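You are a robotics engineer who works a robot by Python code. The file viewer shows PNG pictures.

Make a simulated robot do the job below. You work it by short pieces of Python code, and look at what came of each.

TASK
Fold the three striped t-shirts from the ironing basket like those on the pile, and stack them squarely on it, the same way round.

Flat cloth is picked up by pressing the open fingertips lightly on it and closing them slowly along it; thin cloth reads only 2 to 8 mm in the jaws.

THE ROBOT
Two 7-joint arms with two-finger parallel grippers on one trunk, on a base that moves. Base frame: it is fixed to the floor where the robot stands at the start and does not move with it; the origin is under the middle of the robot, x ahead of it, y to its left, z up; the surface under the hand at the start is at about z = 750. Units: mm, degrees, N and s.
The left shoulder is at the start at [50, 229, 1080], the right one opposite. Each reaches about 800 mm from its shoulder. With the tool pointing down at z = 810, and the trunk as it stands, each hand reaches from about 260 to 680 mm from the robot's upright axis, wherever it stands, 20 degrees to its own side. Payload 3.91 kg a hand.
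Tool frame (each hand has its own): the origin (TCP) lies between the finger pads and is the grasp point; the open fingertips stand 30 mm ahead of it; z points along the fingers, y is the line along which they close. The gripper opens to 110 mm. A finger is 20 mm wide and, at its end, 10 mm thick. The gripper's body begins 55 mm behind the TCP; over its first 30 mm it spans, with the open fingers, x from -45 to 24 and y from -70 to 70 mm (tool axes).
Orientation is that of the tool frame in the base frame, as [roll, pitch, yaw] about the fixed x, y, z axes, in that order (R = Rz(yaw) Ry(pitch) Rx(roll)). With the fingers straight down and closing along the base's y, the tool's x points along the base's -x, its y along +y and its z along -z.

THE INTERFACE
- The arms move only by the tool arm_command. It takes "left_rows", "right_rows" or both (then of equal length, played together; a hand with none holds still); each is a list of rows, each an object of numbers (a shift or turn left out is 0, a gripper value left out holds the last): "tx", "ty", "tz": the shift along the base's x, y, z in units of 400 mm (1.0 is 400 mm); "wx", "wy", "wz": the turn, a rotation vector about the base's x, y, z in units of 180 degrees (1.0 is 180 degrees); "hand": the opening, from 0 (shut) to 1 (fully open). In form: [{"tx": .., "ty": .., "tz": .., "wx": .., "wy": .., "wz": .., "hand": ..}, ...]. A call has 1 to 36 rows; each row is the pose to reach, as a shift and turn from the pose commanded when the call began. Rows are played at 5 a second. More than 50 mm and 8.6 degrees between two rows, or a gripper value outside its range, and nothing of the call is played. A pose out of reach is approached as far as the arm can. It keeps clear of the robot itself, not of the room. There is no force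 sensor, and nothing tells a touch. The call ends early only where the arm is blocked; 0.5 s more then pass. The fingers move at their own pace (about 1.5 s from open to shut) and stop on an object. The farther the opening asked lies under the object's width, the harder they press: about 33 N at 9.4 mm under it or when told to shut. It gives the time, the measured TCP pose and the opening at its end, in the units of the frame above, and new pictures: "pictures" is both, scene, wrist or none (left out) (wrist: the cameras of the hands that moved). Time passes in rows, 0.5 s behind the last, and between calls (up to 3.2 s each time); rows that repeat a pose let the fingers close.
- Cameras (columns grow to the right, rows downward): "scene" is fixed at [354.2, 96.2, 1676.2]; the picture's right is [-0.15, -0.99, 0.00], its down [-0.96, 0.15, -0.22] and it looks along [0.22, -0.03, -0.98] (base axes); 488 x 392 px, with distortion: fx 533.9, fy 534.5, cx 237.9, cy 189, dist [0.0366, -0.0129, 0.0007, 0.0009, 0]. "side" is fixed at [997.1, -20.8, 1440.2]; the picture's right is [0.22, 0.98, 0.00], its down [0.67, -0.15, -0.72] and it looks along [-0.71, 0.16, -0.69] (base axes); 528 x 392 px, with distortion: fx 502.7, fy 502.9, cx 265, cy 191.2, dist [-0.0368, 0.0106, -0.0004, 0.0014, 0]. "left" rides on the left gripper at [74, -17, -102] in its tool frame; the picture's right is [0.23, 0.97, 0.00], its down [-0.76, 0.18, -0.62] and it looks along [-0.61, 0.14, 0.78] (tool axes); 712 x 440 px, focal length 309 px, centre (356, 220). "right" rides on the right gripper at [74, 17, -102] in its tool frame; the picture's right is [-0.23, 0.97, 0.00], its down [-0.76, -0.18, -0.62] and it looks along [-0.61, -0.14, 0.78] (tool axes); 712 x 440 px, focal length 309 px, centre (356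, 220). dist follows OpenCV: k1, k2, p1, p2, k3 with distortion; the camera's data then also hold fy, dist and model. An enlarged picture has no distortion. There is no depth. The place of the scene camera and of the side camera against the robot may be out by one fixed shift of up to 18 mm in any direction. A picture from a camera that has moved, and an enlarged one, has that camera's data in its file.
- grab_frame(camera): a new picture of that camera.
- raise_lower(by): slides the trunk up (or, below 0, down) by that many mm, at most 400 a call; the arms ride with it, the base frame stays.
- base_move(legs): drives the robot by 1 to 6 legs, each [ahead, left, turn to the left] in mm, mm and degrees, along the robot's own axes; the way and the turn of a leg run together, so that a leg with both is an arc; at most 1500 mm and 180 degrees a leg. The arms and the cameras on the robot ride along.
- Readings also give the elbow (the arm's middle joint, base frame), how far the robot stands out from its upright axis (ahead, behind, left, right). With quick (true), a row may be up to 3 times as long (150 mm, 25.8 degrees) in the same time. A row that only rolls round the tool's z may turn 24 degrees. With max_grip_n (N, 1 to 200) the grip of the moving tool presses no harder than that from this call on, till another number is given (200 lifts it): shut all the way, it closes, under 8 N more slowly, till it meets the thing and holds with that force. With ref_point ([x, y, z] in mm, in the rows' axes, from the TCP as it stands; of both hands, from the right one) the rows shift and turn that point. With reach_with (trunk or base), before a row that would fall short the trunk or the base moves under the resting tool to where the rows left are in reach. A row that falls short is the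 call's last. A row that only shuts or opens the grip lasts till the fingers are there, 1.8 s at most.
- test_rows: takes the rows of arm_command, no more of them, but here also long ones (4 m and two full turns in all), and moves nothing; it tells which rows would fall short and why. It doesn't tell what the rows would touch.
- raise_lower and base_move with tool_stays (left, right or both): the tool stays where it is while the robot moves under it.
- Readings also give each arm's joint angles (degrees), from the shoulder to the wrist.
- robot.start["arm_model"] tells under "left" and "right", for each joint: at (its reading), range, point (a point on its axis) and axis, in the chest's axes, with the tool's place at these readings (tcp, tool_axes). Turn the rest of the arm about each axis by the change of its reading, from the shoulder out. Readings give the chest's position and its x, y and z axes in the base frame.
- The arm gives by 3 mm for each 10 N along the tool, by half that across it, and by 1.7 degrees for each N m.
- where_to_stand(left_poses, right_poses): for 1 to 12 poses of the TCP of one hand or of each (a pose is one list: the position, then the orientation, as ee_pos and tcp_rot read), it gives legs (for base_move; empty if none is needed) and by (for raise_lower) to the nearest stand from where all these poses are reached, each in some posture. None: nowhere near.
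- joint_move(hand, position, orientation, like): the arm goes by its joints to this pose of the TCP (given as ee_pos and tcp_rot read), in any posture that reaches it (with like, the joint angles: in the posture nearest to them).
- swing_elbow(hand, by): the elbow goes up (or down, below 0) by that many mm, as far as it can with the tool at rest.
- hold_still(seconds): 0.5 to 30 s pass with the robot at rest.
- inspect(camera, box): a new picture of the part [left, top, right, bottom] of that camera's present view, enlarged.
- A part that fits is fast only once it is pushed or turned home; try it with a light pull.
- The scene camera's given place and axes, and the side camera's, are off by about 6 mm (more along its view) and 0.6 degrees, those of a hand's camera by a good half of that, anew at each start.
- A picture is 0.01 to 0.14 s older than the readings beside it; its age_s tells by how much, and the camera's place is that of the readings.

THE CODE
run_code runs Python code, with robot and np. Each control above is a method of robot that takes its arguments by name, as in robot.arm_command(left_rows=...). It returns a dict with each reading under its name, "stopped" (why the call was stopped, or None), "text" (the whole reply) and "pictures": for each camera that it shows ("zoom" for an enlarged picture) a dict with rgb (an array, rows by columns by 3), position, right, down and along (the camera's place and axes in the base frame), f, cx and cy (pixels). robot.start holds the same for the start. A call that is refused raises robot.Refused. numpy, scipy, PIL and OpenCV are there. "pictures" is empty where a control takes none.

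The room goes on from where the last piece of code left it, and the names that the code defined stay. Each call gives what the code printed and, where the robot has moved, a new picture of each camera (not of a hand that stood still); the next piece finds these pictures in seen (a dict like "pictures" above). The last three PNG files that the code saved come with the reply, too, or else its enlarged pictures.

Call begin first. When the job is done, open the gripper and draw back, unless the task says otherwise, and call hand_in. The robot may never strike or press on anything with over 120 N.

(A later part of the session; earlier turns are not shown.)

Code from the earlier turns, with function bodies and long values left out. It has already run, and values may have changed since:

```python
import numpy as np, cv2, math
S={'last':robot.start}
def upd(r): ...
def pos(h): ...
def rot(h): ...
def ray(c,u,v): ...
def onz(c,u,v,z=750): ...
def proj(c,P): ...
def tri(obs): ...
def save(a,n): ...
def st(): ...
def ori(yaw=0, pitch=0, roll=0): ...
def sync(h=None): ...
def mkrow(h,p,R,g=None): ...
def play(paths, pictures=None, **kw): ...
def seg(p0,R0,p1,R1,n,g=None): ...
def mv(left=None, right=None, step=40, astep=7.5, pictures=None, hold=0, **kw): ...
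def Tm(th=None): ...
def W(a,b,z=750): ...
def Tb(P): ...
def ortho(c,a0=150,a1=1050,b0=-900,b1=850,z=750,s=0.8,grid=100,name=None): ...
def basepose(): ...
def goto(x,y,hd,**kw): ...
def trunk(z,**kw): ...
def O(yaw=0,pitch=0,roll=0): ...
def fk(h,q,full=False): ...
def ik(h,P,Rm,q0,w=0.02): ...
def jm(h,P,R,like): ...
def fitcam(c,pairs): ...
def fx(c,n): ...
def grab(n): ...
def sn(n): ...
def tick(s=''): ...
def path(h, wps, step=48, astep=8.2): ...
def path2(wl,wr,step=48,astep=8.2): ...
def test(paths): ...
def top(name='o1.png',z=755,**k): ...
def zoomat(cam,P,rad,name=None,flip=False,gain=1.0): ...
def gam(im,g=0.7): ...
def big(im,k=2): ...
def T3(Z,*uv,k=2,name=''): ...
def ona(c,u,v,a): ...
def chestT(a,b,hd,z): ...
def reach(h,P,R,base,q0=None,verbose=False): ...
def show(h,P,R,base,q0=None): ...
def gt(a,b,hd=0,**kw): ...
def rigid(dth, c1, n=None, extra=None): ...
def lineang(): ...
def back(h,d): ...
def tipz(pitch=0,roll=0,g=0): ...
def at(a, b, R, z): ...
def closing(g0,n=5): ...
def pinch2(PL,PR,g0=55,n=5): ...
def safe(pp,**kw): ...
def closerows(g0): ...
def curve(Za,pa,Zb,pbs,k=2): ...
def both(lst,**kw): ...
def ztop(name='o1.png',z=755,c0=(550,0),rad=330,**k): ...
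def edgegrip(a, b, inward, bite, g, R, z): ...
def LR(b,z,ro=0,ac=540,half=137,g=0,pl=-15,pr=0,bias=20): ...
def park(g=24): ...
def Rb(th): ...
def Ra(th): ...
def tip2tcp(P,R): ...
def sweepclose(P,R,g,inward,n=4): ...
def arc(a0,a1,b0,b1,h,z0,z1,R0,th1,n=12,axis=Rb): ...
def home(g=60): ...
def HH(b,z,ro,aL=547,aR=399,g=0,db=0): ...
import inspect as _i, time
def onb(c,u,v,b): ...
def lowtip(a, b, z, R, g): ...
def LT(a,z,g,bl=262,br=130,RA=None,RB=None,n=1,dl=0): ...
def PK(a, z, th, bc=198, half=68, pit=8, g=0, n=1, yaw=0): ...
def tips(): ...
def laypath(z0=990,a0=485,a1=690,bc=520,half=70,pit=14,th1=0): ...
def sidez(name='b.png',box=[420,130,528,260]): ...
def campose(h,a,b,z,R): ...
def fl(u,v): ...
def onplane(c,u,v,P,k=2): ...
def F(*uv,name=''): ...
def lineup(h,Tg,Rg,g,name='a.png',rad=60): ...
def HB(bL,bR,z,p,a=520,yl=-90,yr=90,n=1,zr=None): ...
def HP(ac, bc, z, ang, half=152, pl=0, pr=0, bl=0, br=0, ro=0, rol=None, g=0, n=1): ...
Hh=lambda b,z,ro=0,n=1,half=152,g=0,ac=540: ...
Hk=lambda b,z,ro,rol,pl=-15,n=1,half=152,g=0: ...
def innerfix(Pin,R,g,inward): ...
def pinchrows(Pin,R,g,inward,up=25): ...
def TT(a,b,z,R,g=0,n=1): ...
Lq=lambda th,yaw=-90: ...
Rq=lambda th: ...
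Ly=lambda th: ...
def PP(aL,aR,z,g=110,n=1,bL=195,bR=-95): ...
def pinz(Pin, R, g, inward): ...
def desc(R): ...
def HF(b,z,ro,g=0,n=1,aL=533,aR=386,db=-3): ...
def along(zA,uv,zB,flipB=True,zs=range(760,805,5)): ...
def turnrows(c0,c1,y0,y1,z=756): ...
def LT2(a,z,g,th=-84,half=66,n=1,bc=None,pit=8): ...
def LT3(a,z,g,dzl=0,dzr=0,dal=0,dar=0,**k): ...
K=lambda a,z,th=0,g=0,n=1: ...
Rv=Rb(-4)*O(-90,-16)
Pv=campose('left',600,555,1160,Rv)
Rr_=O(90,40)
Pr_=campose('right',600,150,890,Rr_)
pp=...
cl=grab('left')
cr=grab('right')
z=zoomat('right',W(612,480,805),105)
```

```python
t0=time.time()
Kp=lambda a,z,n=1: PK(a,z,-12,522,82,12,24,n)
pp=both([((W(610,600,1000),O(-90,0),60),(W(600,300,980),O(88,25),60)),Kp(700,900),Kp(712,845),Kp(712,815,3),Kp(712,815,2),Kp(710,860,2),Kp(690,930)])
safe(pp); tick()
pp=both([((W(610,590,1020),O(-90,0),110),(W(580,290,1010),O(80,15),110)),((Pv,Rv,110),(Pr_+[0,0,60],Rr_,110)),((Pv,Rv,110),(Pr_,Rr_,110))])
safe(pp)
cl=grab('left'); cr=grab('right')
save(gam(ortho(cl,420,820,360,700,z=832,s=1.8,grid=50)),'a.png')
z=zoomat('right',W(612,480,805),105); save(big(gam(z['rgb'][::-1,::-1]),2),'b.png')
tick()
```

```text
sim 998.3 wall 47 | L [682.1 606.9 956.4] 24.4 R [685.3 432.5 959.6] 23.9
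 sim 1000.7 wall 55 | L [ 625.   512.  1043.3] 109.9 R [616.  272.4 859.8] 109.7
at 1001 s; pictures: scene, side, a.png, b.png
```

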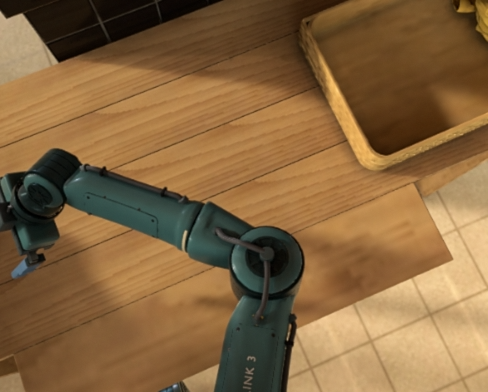

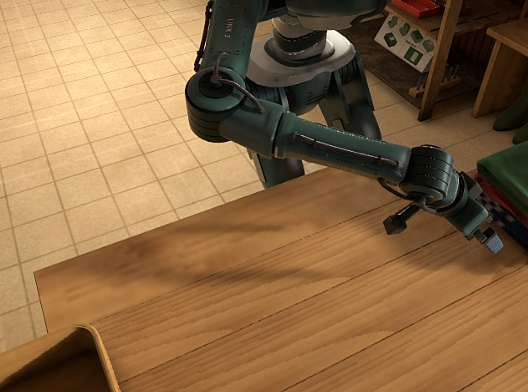

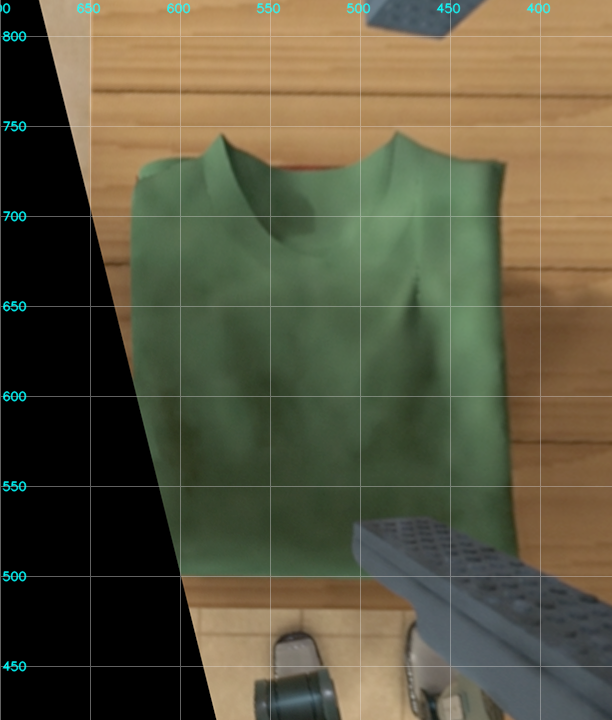

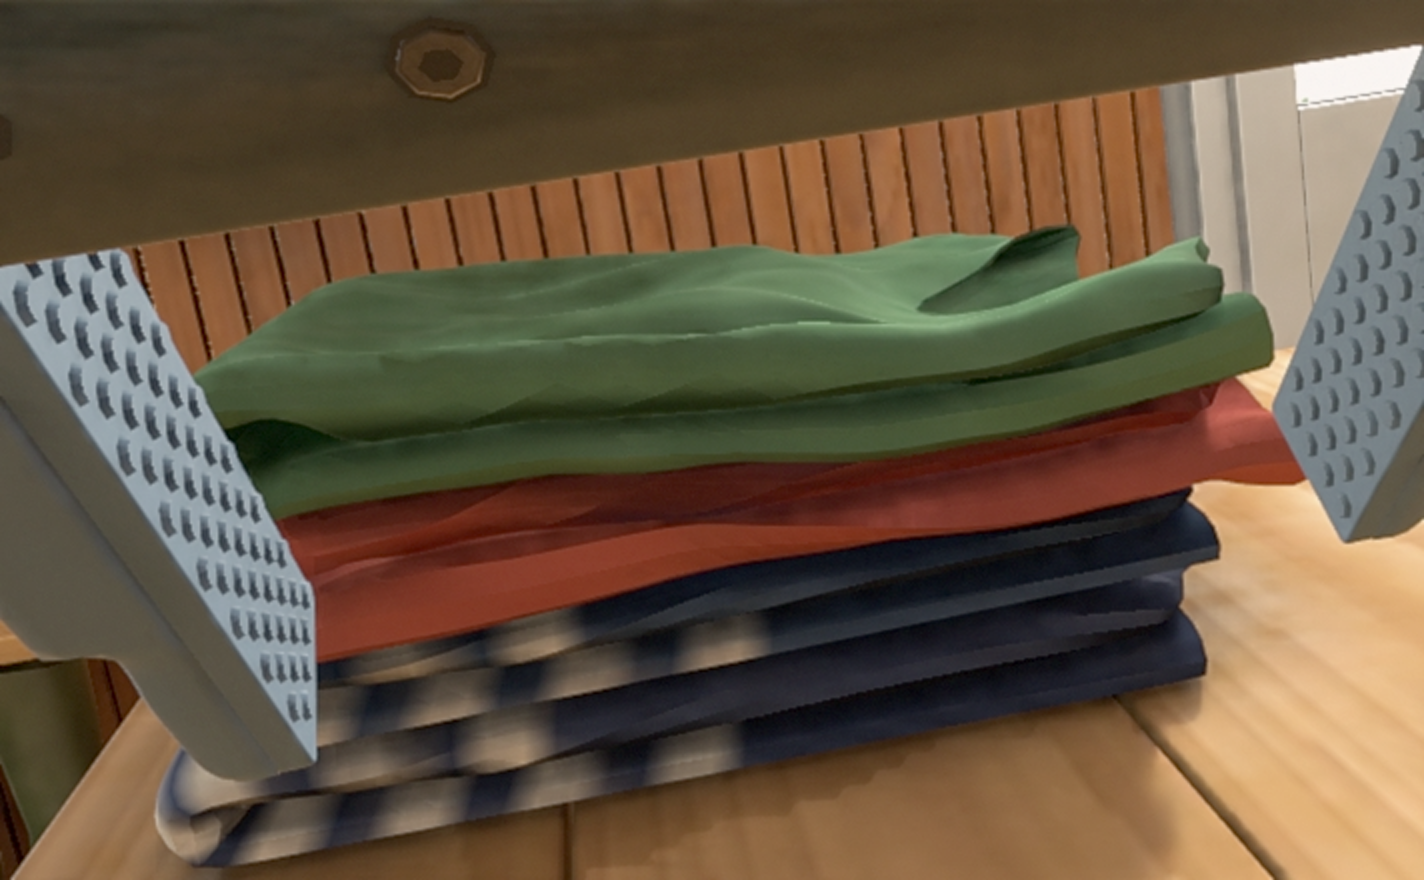

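```python
t0=time.time()
GREEN_PILE=(cl,cr)
pp=both([((W(540,600,1070),O(-70,-5),80),(W(580,220,970),O(70,15),80)),((W(430,680,1060),O(-40,0),60),(W(430,100,1050),O(20,0),60))])
safe(pp)
trunk(1180)
gt(55,240,0)
gt(35,-400,0)
Rr_=O(0,0); Pr_=campose('right',470,-690,1120,Rr_)
Rl_=O(-70,5); Pl_=campose('left',560,-380,1130,Rl_)
pp=both([((Pl_,Rl_,110),(Pr_,Rr_,110))]); safe(pp)
zl=zoomat('left',W(620,-680,810),130); zr=zoomat('right',W(620,-680,810),140)
Z=[zl,zr]
save(big(gam(zl['rgb']),2),'a.png'); save(big(gam(zr['rgb']),2),'b.png')
tick(); print(Tb(S['last']['right_elbow']))
```

```text
base [ -2.9 247.7  15.4] table [ 61.3 240. ]
base [ 131.3 -384.8   14.5] table [  27.2 -405.7]
 sim 1014.7 wall 21 | L [ 604.  -451.2 1037.9] 109.8 R [ 543.2 -707.6 1017.2] 109.9
[ 285.8 -859.3 1196.8]
at 1015 s; pictures: scene, right, left, side, a.png, b.png
```

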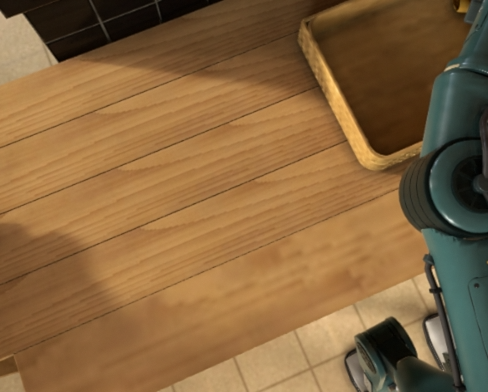

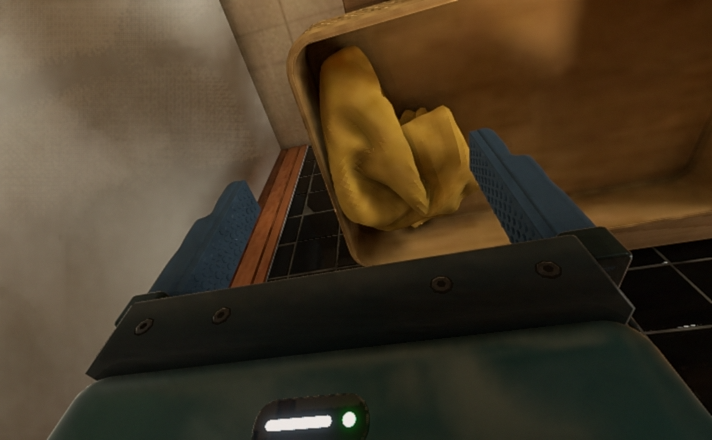

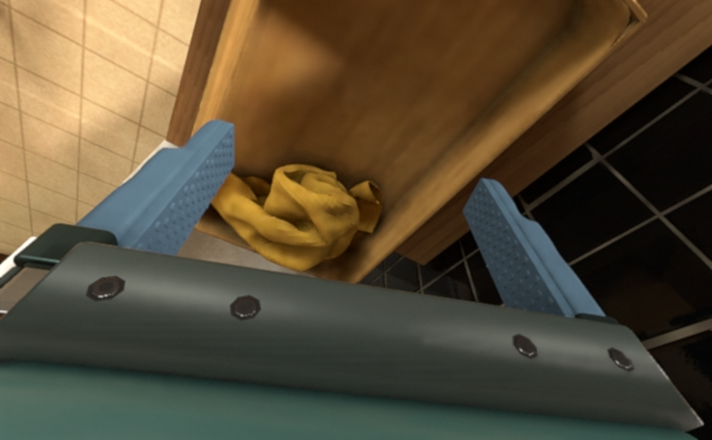

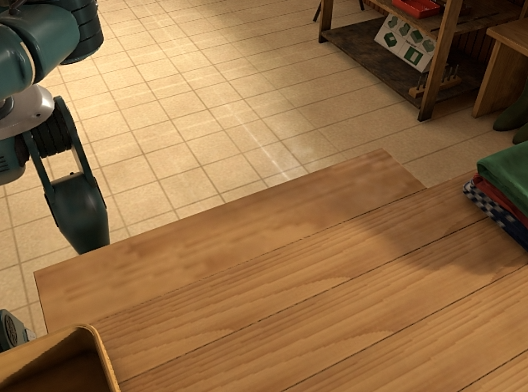

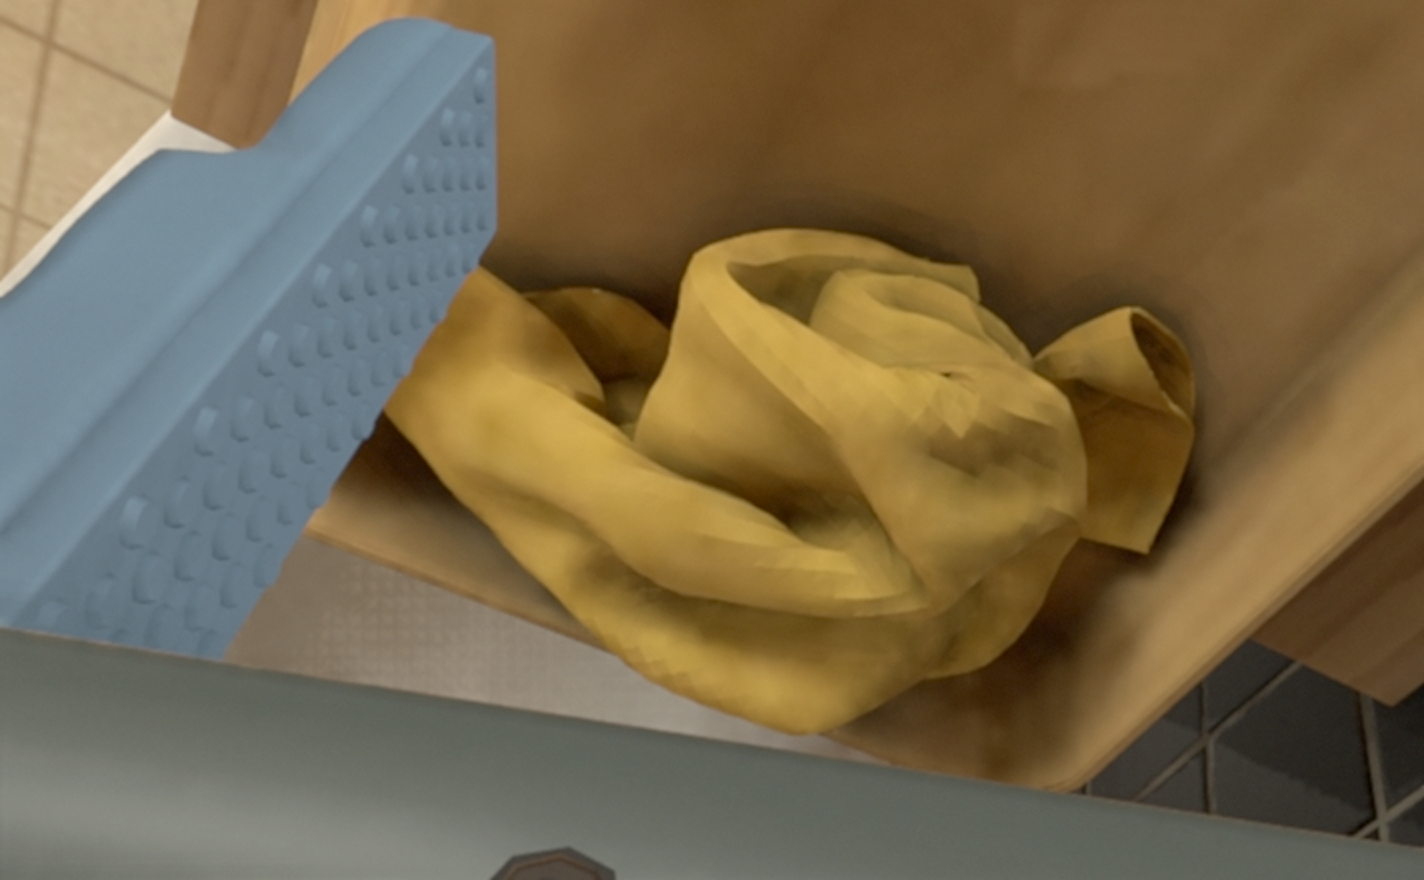

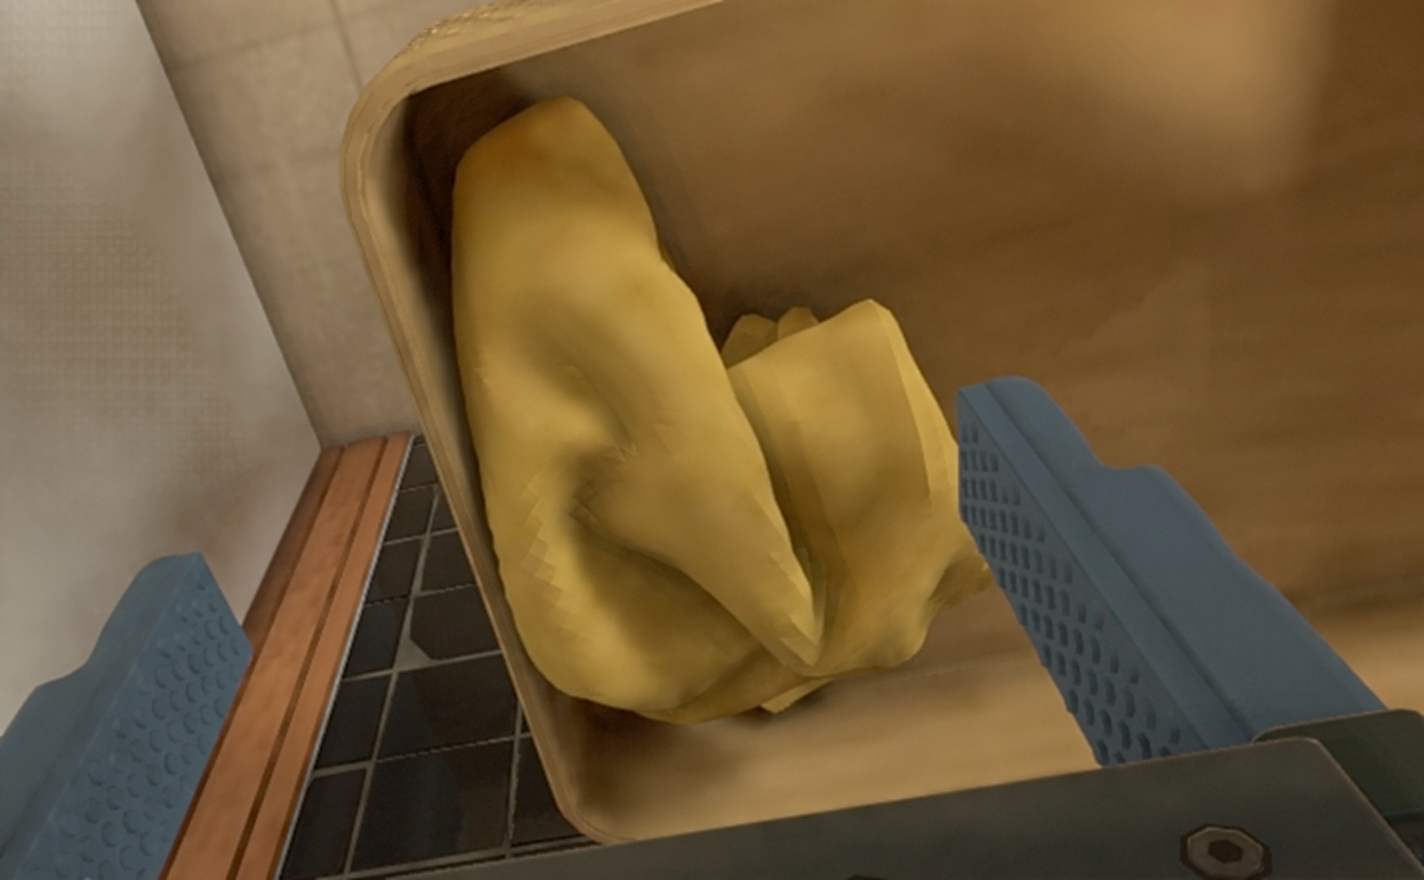

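```python
t0=time.time()
T3(Z,(1148,552),(775,712),name='corner')
print(Tb(onz(zl,1135/2,310/2,775)),Tb(onz(zl,1190/2,420/2,765)))
Rl_=Rb(-10)*O(-85,-5); Pl_=campose('left',690,-490,1020,Rl_); print(Tb(Pl_))
pp=both([((Pl_,Rl_,110),(W(400,-720,1060),O(10,0),60))]); test(pp)
```

```text
corner [ 769.5 -672.5  775.6] [3.3 3.3]
[ 710.9 -592.5  775. ] [ 755.4 -625.1  765. ]
[ 731.  -553.1  917.5]
left hand would fall short: row 2, 3, 4, 5 (row 2: joint 2 at its end (1 is at the shoulder); short by 41.0 mm and 4.0 degrees; no clear posture reaches the last pose from here; it does with the base 141.0 mm ahead and -141.0 to the left; with reach_with the robot looks for a place from which the rows are in reach)
at 1015 s; pictures: scene, side
```

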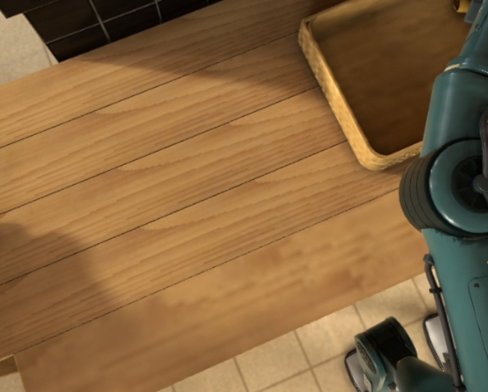

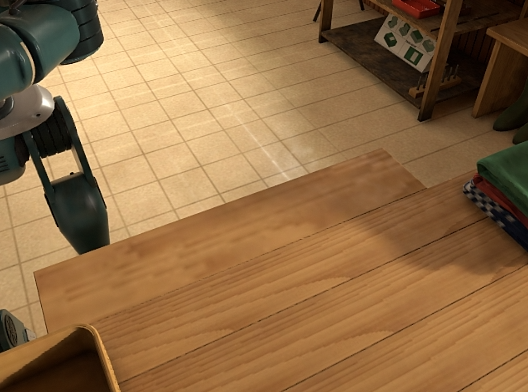

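```python
t0=time.time()
Rr_=O(25,0); Pr_=campose('right',590,-600,1020,Rr_); print(Tb(Pr_))
Rl_=O(-70,5); Pl_=campose('left',580,-300,1080,Rl_)
pp=both([((Pl_,Rl_,110),(Pr_+[0,0,50],Rr_,110)),((Pl_,Rl_,110),(Pr_,Rr_,110))]); safe(pp)
zl=zoomat('left',W(725,-620,775),80); zr=zoomat('right',W(725,-620,775),80)
Z=[zl,zr]
save(big(gam(zl['rgb'],0.6),2),'a.png'); save(big(gam(zr['rgb'],0.6),2),'b.png'); tick()
```

```text
[ 664.3 -584.1  918. ]
 sim 1016.4 wall 10 | L [ 624.3 -371.4  985.5] 109.8 R [ 663.  -585.4  918.2] 109.9
at 1016 s; pictures: scene, right, left, side, a.png, b.png
```

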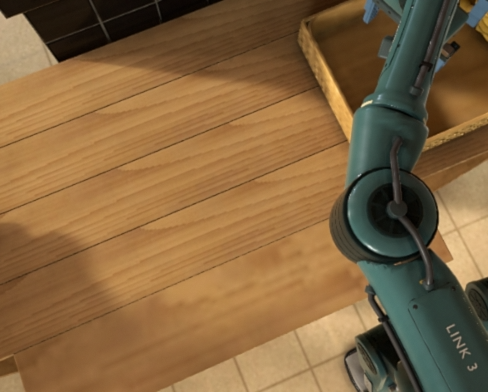

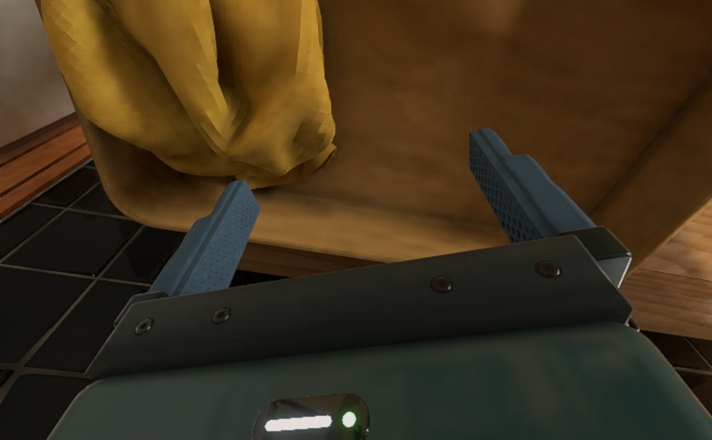

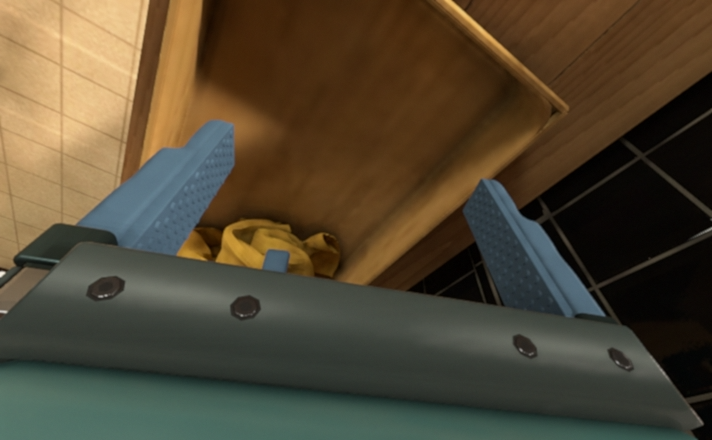

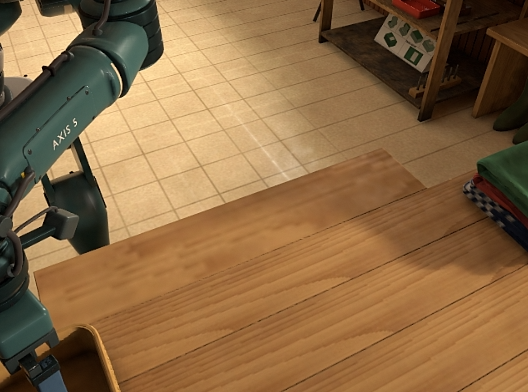

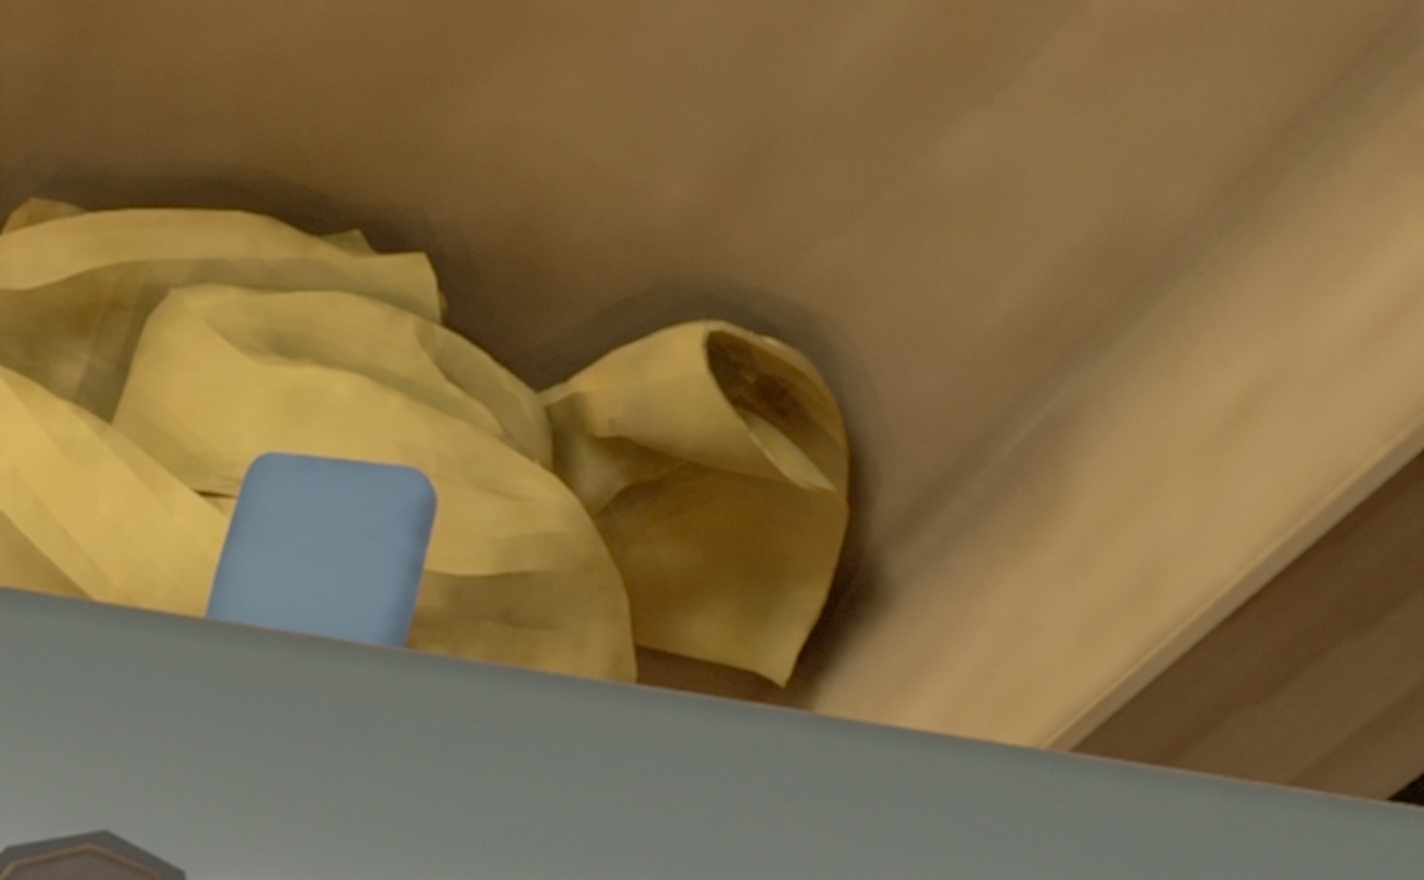

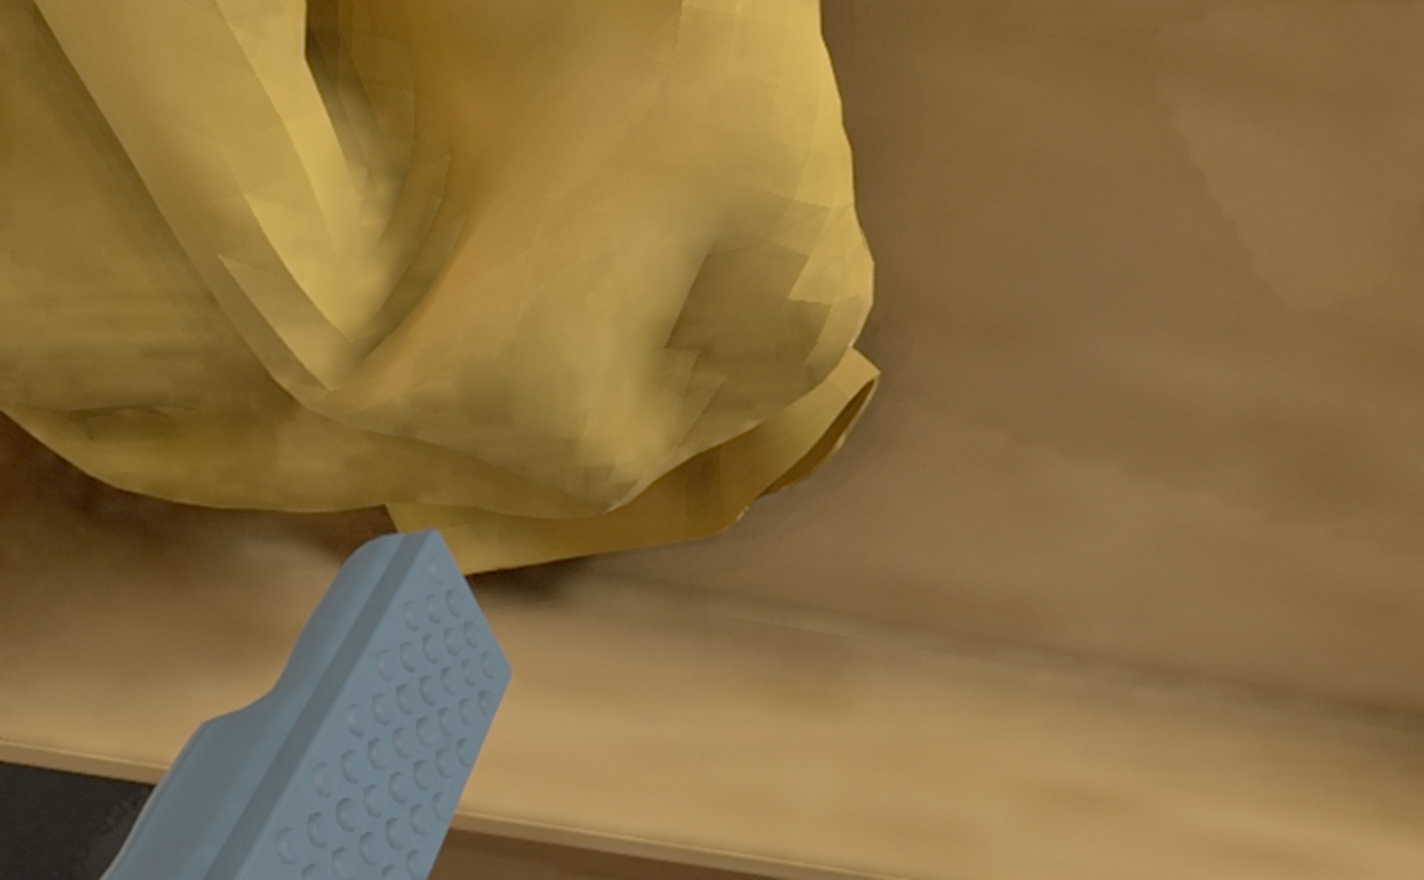

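```python
import inspect as _i, time
t0=time.time()
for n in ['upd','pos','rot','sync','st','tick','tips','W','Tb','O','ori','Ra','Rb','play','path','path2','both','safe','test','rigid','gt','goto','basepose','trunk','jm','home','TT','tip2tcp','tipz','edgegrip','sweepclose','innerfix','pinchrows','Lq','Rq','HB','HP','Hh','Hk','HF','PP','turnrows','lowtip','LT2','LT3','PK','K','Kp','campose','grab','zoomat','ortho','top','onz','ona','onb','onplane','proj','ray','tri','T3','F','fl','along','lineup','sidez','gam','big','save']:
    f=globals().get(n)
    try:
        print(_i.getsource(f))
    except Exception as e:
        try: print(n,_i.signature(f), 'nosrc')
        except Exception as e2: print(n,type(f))
```

```text
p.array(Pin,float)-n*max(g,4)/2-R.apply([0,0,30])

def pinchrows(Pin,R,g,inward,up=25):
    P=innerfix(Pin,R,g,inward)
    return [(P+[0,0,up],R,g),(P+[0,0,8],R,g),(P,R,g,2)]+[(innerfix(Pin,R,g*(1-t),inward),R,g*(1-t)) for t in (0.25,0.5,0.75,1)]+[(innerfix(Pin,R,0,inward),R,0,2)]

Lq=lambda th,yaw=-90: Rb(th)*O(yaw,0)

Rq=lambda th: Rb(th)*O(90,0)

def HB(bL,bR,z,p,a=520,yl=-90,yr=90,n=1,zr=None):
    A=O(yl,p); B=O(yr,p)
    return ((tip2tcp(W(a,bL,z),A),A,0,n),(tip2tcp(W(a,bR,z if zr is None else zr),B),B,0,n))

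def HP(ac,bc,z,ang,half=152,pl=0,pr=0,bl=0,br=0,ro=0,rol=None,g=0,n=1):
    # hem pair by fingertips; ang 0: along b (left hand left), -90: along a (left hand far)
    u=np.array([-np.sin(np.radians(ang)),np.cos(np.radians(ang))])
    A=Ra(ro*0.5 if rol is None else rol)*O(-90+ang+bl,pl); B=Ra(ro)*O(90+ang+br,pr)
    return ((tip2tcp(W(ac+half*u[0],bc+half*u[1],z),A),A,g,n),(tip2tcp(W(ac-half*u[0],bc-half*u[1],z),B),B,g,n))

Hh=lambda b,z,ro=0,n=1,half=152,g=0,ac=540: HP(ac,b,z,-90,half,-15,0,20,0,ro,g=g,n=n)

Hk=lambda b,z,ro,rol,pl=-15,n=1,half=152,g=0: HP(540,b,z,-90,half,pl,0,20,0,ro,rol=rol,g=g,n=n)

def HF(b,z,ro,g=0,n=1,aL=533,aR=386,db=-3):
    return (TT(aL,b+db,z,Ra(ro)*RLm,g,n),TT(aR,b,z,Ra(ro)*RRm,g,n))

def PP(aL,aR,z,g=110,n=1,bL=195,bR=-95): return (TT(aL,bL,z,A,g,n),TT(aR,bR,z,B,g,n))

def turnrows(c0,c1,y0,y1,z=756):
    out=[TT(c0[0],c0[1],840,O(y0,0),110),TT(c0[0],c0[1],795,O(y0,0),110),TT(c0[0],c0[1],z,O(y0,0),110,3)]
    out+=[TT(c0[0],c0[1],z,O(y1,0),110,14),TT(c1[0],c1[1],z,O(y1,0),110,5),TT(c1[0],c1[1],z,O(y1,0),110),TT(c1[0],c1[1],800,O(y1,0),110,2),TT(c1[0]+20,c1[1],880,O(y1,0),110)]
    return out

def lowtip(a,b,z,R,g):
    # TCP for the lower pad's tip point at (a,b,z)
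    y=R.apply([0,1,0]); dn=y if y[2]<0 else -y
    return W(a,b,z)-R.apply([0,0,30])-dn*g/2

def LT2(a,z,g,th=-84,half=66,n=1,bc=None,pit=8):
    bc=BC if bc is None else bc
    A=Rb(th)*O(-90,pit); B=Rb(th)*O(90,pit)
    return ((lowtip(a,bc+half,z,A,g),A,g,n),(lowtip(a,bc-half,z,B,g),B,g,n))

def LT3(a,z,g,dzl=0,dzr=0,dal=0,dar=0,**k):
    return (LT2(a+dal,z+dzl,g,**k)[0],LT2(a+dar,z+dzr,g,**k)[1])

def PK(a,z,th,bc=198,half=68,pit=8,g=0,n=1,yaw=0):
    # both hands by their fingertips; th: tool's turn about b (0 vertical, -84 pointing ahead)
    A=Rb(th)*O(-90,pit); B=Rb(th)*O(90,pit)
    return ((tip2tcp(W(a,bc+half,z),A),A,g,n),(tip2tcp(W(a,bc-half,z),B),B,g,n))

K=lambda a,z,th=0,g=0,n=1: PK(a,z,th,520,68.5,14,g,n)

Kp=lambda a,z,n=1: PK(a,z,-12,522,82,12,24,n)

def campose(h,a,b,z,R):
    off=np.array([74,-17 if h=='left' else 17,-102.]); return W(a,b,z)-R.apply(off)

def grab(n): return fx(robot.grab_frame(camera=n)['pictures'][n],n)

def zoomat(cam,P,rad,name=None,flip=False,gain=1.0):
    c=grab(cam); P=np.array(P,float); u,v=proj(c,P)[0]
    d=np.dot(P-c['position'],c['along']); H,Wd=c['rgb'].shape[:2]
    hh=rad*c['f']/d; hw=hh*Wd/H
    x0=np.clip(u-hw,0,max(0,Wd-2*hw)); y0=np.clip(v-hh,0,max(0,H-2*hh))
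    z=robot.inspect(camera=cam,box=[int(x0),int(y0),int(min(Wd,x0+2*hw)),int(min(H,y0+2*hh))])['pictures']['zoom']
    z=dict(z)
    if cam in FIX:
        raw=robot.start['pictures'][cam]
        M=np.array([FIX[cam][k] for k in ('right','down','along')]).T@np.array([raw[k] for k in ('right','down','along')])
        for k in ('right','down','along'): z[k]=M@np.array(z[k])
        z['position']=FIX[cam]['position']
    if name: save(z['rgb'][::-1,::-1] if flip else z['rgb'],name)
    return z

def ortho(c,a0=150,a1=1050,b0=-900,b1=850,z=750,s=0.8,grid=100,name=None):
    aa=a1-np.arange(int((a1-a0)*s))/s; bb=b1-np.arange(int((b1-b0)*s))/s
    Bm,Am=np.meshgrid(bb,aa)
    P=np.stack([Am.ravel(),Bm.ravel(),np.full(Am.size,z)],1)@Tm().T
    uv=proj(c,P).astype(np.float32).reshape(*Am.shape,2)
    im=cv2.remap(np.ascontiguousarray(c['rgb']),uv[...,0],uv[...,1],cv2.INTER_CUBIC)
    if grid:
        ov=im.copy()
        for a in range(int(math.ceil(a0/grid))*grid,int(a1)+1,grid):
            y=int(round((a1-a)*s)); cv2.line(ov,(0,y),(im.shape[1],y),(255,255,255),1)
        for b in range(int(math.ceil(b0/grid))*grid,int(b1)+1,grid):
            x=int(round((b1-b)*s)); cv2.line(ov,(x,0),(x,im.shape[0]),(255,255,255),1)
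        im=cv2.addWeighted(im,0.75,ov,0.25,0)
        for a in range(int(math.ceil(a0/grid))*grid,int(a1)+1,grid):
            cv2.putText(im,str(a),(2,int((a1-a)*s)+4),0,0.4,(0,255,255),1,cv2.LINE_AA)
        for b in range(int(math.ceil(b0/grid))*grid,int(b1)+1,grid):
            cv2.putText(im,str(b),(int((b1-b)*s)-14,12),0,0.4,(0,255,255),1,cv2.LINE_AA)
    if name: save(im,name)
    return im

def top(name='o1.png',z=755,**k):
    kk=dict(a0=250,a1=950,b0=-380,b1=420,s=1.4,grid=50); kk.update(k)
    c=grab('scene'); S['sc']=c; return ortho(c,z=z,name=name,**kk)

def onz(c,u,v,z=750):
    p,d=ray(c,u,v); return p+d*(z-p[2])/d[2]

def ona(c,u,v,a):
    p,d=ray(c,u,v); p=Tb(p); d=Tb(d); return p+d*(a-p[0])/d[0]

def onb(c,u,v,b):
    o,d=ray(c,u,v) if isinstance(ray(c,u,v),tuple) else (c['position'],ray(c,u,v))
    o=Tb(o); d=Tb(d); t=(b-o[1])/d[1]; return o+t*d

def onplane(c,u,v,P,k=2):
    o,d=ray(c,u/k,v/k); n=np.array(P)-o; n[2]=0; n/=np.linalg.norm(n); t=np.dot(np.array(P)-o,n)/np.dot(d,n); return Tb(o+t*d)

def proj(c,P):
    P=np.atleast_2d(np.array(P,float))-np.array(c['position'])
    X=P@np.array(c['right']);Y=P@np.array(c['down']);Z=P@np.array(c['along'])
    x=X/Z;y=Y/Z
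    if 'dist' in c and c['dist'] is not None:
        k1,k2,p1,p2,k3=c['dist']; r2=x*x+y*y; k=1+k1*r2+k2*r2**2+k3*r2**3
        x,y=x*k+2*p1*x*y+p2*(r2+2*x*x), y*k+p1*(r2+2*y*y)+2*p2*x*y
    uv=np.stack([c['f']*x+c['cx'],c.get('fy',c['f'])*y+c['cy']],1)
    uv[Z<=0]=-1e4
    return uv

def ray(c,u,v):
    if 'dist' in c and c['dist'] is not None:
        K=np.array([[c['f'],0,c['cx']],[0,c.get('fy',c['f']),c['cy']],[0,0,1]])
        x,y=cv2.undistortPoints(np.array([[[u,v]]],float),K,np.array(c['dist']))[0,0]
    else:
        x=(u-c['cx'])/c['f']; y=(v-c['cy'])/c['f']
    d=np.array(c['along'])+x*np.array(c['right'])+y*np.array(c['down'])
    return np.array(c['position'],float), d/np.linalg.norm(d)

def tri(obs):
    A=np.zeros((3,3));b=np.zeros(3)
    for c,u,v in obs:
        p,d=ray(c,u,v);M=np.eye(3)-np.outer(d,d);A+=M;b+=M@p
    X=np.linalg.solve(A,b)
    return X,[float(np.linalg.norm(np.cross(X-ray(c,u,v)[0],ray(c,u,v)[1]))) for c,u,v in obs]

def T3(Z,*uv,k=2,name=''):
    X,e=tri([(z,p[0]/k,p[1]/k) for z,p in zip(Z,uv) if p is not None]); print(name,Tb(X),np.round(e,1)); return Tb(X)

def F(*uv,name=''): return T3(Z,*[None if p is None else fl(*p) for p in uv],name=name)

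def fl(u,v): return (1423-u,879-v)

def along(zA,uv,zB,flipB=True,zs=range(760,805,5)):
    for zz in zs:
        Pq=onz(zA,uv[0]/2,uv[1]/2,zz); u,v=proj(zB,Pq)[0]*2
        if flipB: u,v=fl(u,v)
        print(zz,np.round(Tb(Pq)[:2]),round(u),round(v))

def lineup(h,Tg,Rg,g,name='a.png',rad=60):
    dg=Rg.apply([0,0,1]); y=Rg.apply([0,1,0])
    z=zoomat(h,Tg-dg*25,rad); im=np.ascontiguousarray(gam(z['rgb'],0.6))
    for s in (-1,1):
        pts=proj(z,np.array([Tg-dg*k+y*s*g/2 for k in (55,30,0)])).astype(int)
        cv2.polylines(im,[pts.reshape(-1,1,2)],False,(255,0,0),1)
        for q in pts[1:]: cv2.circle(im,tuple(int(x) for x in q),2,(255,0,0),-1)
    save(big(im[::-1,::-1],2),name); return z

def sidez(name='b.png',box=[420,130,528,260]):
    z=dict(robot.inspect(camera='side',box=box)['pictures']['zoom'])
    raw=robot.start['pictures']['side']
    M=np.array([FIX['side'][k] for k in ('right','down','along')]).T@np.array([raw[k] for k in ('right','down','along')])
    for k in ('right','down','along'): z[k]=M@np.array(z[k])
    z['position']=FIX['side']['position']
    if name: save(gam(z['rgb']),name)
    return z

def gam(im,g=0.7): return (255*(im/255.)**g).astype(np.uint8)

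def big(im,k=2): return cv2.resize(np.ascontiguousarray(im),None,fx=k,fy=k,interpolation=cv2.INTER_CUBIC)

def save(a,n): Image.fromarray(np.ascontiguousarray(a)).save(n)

at 1016 s; pictures: none, as the robot has not moved
```

```python
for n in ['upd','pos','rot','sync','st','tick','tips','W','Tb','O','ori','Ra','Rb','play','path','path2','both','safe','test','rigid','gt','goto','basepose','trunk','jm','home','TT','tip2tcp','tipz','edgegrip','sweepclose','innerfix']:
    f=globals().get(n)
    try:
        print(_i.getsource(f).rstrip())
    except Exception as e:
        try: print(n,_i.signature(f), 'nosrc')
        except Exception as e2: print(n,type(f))
save(big(grab('scene')['rgb'],2),'a.png'); save(grab('right')['rgb'],'b.png'); save(grab('left')['rgb'],'c.png')
```

```text
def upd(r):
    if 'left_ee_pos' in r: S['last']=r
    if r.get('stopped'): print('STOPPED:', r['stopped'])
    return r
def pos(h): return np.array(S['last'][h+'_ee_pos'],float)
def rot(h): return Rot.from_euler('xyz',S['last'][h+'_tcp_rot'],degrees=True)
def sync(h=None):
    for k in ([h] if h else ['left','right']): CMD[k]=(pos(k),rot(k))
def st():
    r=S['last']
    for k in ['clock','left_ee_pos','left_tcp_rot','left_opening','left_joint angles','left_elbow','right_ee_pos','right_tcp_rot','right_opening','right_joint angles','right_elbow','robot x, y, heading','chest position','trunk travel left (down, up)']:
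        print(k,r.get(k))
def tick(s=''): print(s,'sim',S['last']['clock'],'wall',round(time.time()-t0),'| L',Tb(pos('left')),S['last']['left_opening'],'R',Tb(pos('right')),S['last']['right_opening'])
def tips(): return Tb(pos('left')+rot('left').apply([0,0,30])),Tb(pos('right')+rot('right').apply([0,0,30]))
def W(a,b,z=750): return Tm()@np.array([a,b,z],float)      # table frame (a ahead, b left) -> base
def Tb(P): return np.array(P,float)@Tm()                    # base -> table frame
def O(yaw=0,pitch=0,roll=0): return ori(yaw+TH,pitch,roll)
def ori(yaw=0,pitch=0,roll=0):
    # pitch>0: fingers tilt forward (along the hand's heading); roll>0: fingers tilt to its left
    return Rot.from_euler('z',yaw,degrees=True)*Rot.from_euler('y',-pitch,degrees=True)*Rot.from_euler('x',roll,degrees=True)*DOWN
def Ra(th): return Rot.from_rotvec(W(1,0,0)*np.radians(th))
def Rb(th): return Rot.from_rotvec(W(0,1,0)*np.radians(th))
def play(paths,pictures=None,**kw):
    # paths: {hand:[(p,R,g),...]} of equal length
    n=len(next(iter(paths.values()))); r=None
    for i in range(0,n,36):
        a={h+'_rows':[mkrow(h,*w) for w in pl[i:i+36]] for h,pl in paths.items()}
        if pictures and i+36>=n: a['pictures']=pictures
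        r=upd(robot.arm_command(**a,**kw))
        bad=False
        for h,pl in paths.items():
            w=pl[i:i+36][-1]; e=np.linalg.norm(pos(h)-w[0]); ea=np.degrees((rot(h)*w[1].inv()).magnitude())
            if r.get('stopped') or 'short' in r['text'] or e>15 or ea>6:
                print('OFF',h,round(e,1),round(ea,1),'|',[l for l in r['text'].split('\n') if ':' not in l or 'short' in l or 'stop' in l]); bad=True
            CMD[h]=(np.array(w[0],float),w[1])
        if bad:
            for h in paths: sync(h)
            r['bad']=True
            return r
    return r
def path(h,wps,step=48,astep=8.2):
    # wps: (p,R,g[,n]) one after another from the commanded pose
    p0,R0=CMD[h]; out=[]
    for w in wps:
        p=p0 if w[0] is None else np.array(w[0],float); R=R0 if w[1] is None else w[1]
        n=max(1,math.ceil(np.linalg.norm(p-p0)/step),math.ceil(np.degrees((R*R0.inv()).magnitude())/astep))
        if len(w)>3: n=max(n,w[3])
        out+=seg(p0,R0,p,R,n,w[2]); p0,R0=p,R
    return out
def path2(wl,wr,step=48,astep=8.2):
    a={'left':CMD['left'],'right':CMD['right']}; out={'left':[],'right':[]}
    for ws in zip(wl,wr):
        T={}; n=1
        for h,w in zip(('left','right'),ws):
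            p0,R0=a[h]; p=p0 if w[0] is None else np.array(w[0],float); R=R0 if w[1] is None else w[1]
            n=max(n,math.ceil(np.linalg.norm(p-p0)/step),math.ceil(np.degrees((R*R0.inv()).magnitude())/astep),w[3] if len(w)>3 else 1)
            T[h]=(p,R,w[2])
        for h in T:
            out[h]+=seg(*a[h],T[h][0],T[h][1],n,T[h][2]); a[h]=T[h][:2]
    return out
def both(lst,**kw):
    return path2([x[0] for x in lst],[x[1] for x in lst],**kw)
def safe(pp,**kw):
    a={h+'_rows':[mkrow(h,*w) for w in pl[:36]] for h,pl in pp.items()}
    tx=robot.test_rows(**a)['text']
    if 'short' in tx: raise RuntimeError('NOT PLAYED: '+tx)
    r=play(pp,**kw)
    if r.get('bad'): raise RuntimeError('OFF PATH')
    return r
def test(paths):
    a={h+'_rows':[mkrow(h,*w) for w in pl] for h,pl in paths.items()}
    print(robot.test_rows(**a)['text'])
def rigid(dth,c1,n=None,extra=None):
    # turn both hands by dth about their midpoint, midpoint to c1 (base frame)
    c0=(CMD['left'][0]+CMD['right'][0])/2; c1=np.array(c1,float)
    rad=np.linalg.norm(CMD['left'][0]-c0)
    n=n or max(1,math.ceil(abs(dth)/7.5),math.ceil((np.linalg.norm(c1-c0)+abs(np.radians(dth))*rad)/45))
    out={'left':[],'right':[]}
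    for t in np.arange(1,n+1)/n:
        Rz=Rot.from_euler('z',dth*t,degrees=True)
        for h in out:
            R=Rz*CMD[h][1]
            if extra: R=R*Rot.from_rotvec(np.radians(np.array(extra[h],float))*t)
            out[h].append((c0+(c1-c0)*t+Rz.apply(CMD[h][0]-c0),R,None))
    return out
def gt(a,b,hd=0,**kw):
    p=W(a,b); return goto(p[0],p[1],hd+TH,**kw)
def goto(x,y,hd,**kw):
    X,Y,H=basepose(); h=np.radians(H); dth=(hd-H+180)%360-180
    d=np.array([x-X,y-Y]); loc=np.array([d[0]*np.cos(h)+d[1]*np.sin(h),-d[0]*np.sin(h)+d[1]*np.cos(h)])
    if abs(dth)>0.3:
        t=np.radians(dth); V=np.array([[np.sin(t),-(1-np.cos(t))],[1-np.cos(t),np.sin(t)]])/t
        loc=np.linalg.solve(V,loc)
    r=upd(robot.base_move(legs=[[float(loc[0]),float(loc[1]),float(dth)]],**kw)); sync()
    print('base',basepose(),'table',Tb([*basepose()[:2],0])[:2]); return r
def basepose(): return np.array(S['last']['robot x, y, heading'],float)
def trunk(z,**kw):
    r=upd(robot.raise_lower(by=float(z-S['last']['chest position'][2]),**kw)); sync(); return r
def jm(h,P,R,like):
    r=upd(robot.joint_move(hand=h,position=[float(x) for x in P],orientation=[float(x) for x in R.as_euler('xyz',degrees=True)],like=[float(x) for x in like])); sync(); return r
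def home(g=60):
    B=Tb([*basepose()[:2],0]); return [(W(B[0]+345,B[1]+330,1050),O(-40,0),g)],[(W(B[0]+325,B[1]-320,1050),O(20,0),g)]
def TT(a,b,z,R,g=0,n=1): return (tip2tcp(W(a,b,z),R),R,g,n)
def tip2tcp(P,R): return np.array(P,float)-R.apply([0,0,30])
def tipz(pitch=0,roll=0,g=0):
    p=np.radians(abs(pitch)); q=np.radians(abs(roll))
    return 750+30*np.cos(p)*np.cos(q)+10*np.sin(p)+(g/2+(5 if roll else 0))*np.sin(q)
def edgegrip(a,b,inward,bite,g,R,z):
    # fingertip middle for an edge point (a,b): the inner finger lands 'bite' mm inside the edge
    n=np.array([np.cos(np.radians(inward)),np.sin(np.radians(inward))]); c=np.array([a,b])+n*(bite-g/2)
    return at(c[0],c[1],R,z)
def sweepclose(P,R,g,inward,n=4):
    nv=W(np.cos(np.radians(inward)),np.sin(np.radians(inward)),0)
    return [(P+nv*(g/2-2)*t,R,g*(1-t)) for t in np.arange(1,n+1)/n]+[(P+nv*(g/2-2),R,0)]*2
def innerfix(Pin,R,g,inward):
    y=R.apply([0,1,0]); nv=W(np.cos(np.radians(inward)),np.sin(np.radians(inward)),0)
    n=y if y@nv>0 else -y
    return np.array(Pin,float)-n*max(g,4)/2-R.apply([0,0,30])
at 1016 s; pictures: a.png, b.png, c.png
```

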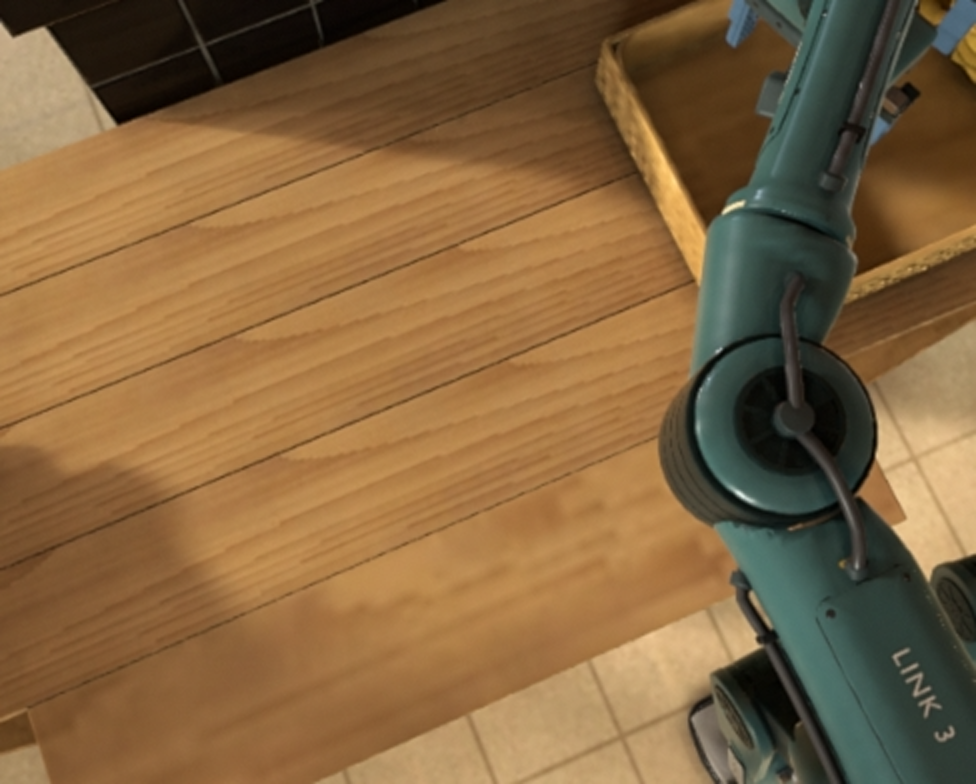

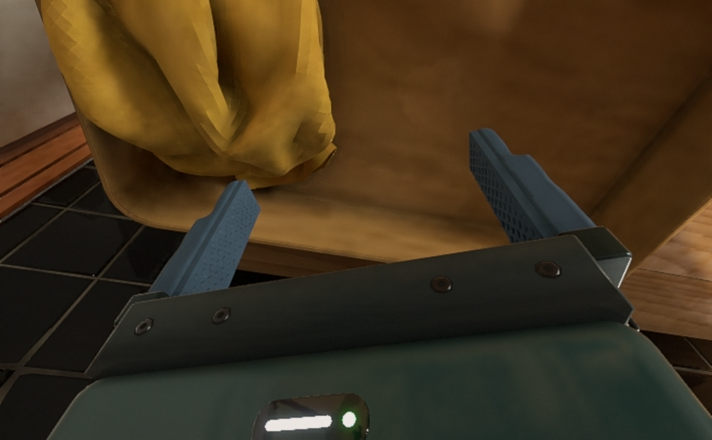

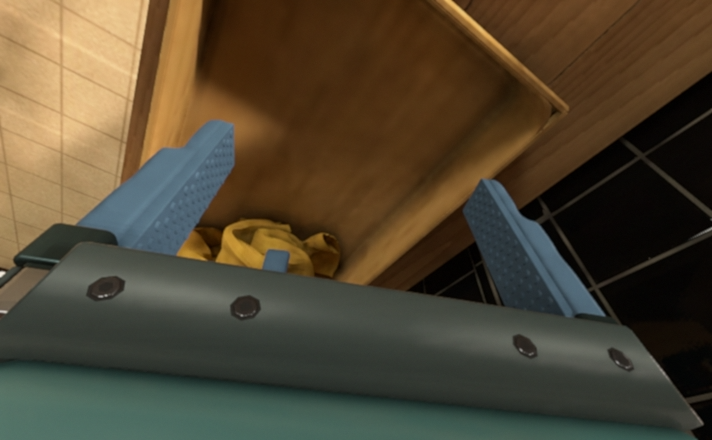

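```python
zl=zoomat('left',W(690,-630,785),100); zr=zoomat('right',W(690,-630,785),100)
save(big(gam(zl['rgb'])[::-1,::-1],2),'a.png'); save(big(gam(zr['rgb'])[::-1,::-1],2),'b.png'); st()
```

```text
clock 1016.4
left_ee_pos [699.2, -197.2, 985.5]
left_tcp_rot [180.0, 5.0, 124.7]
left_opening 109.8
left_joint angles [90.0, 6.7, -91.9, 50.7, 93.4, -84.1, -25.8]
left_elbow [418.4, -56.0, 1179.8]
right_ee_pos [791.9, -393.9, 918.2]
right_tcp_rot [-179.8, 0.0, -140.0]
right_opening 109.9
right_joint angles [83.2, 12.6, -91.6, 35.8, 88.4, -82.9, -2.1]
right_elbow [543.5, -560.5, 1146.9]
robot x, y, heading [131.4, -384.9, 14.5]
chest position [131.1, -381.8, 1183.6]
trunk travel left (down, up) [-398.0, 105.0]
at 1016 s; pictures: a.png, b.png
```

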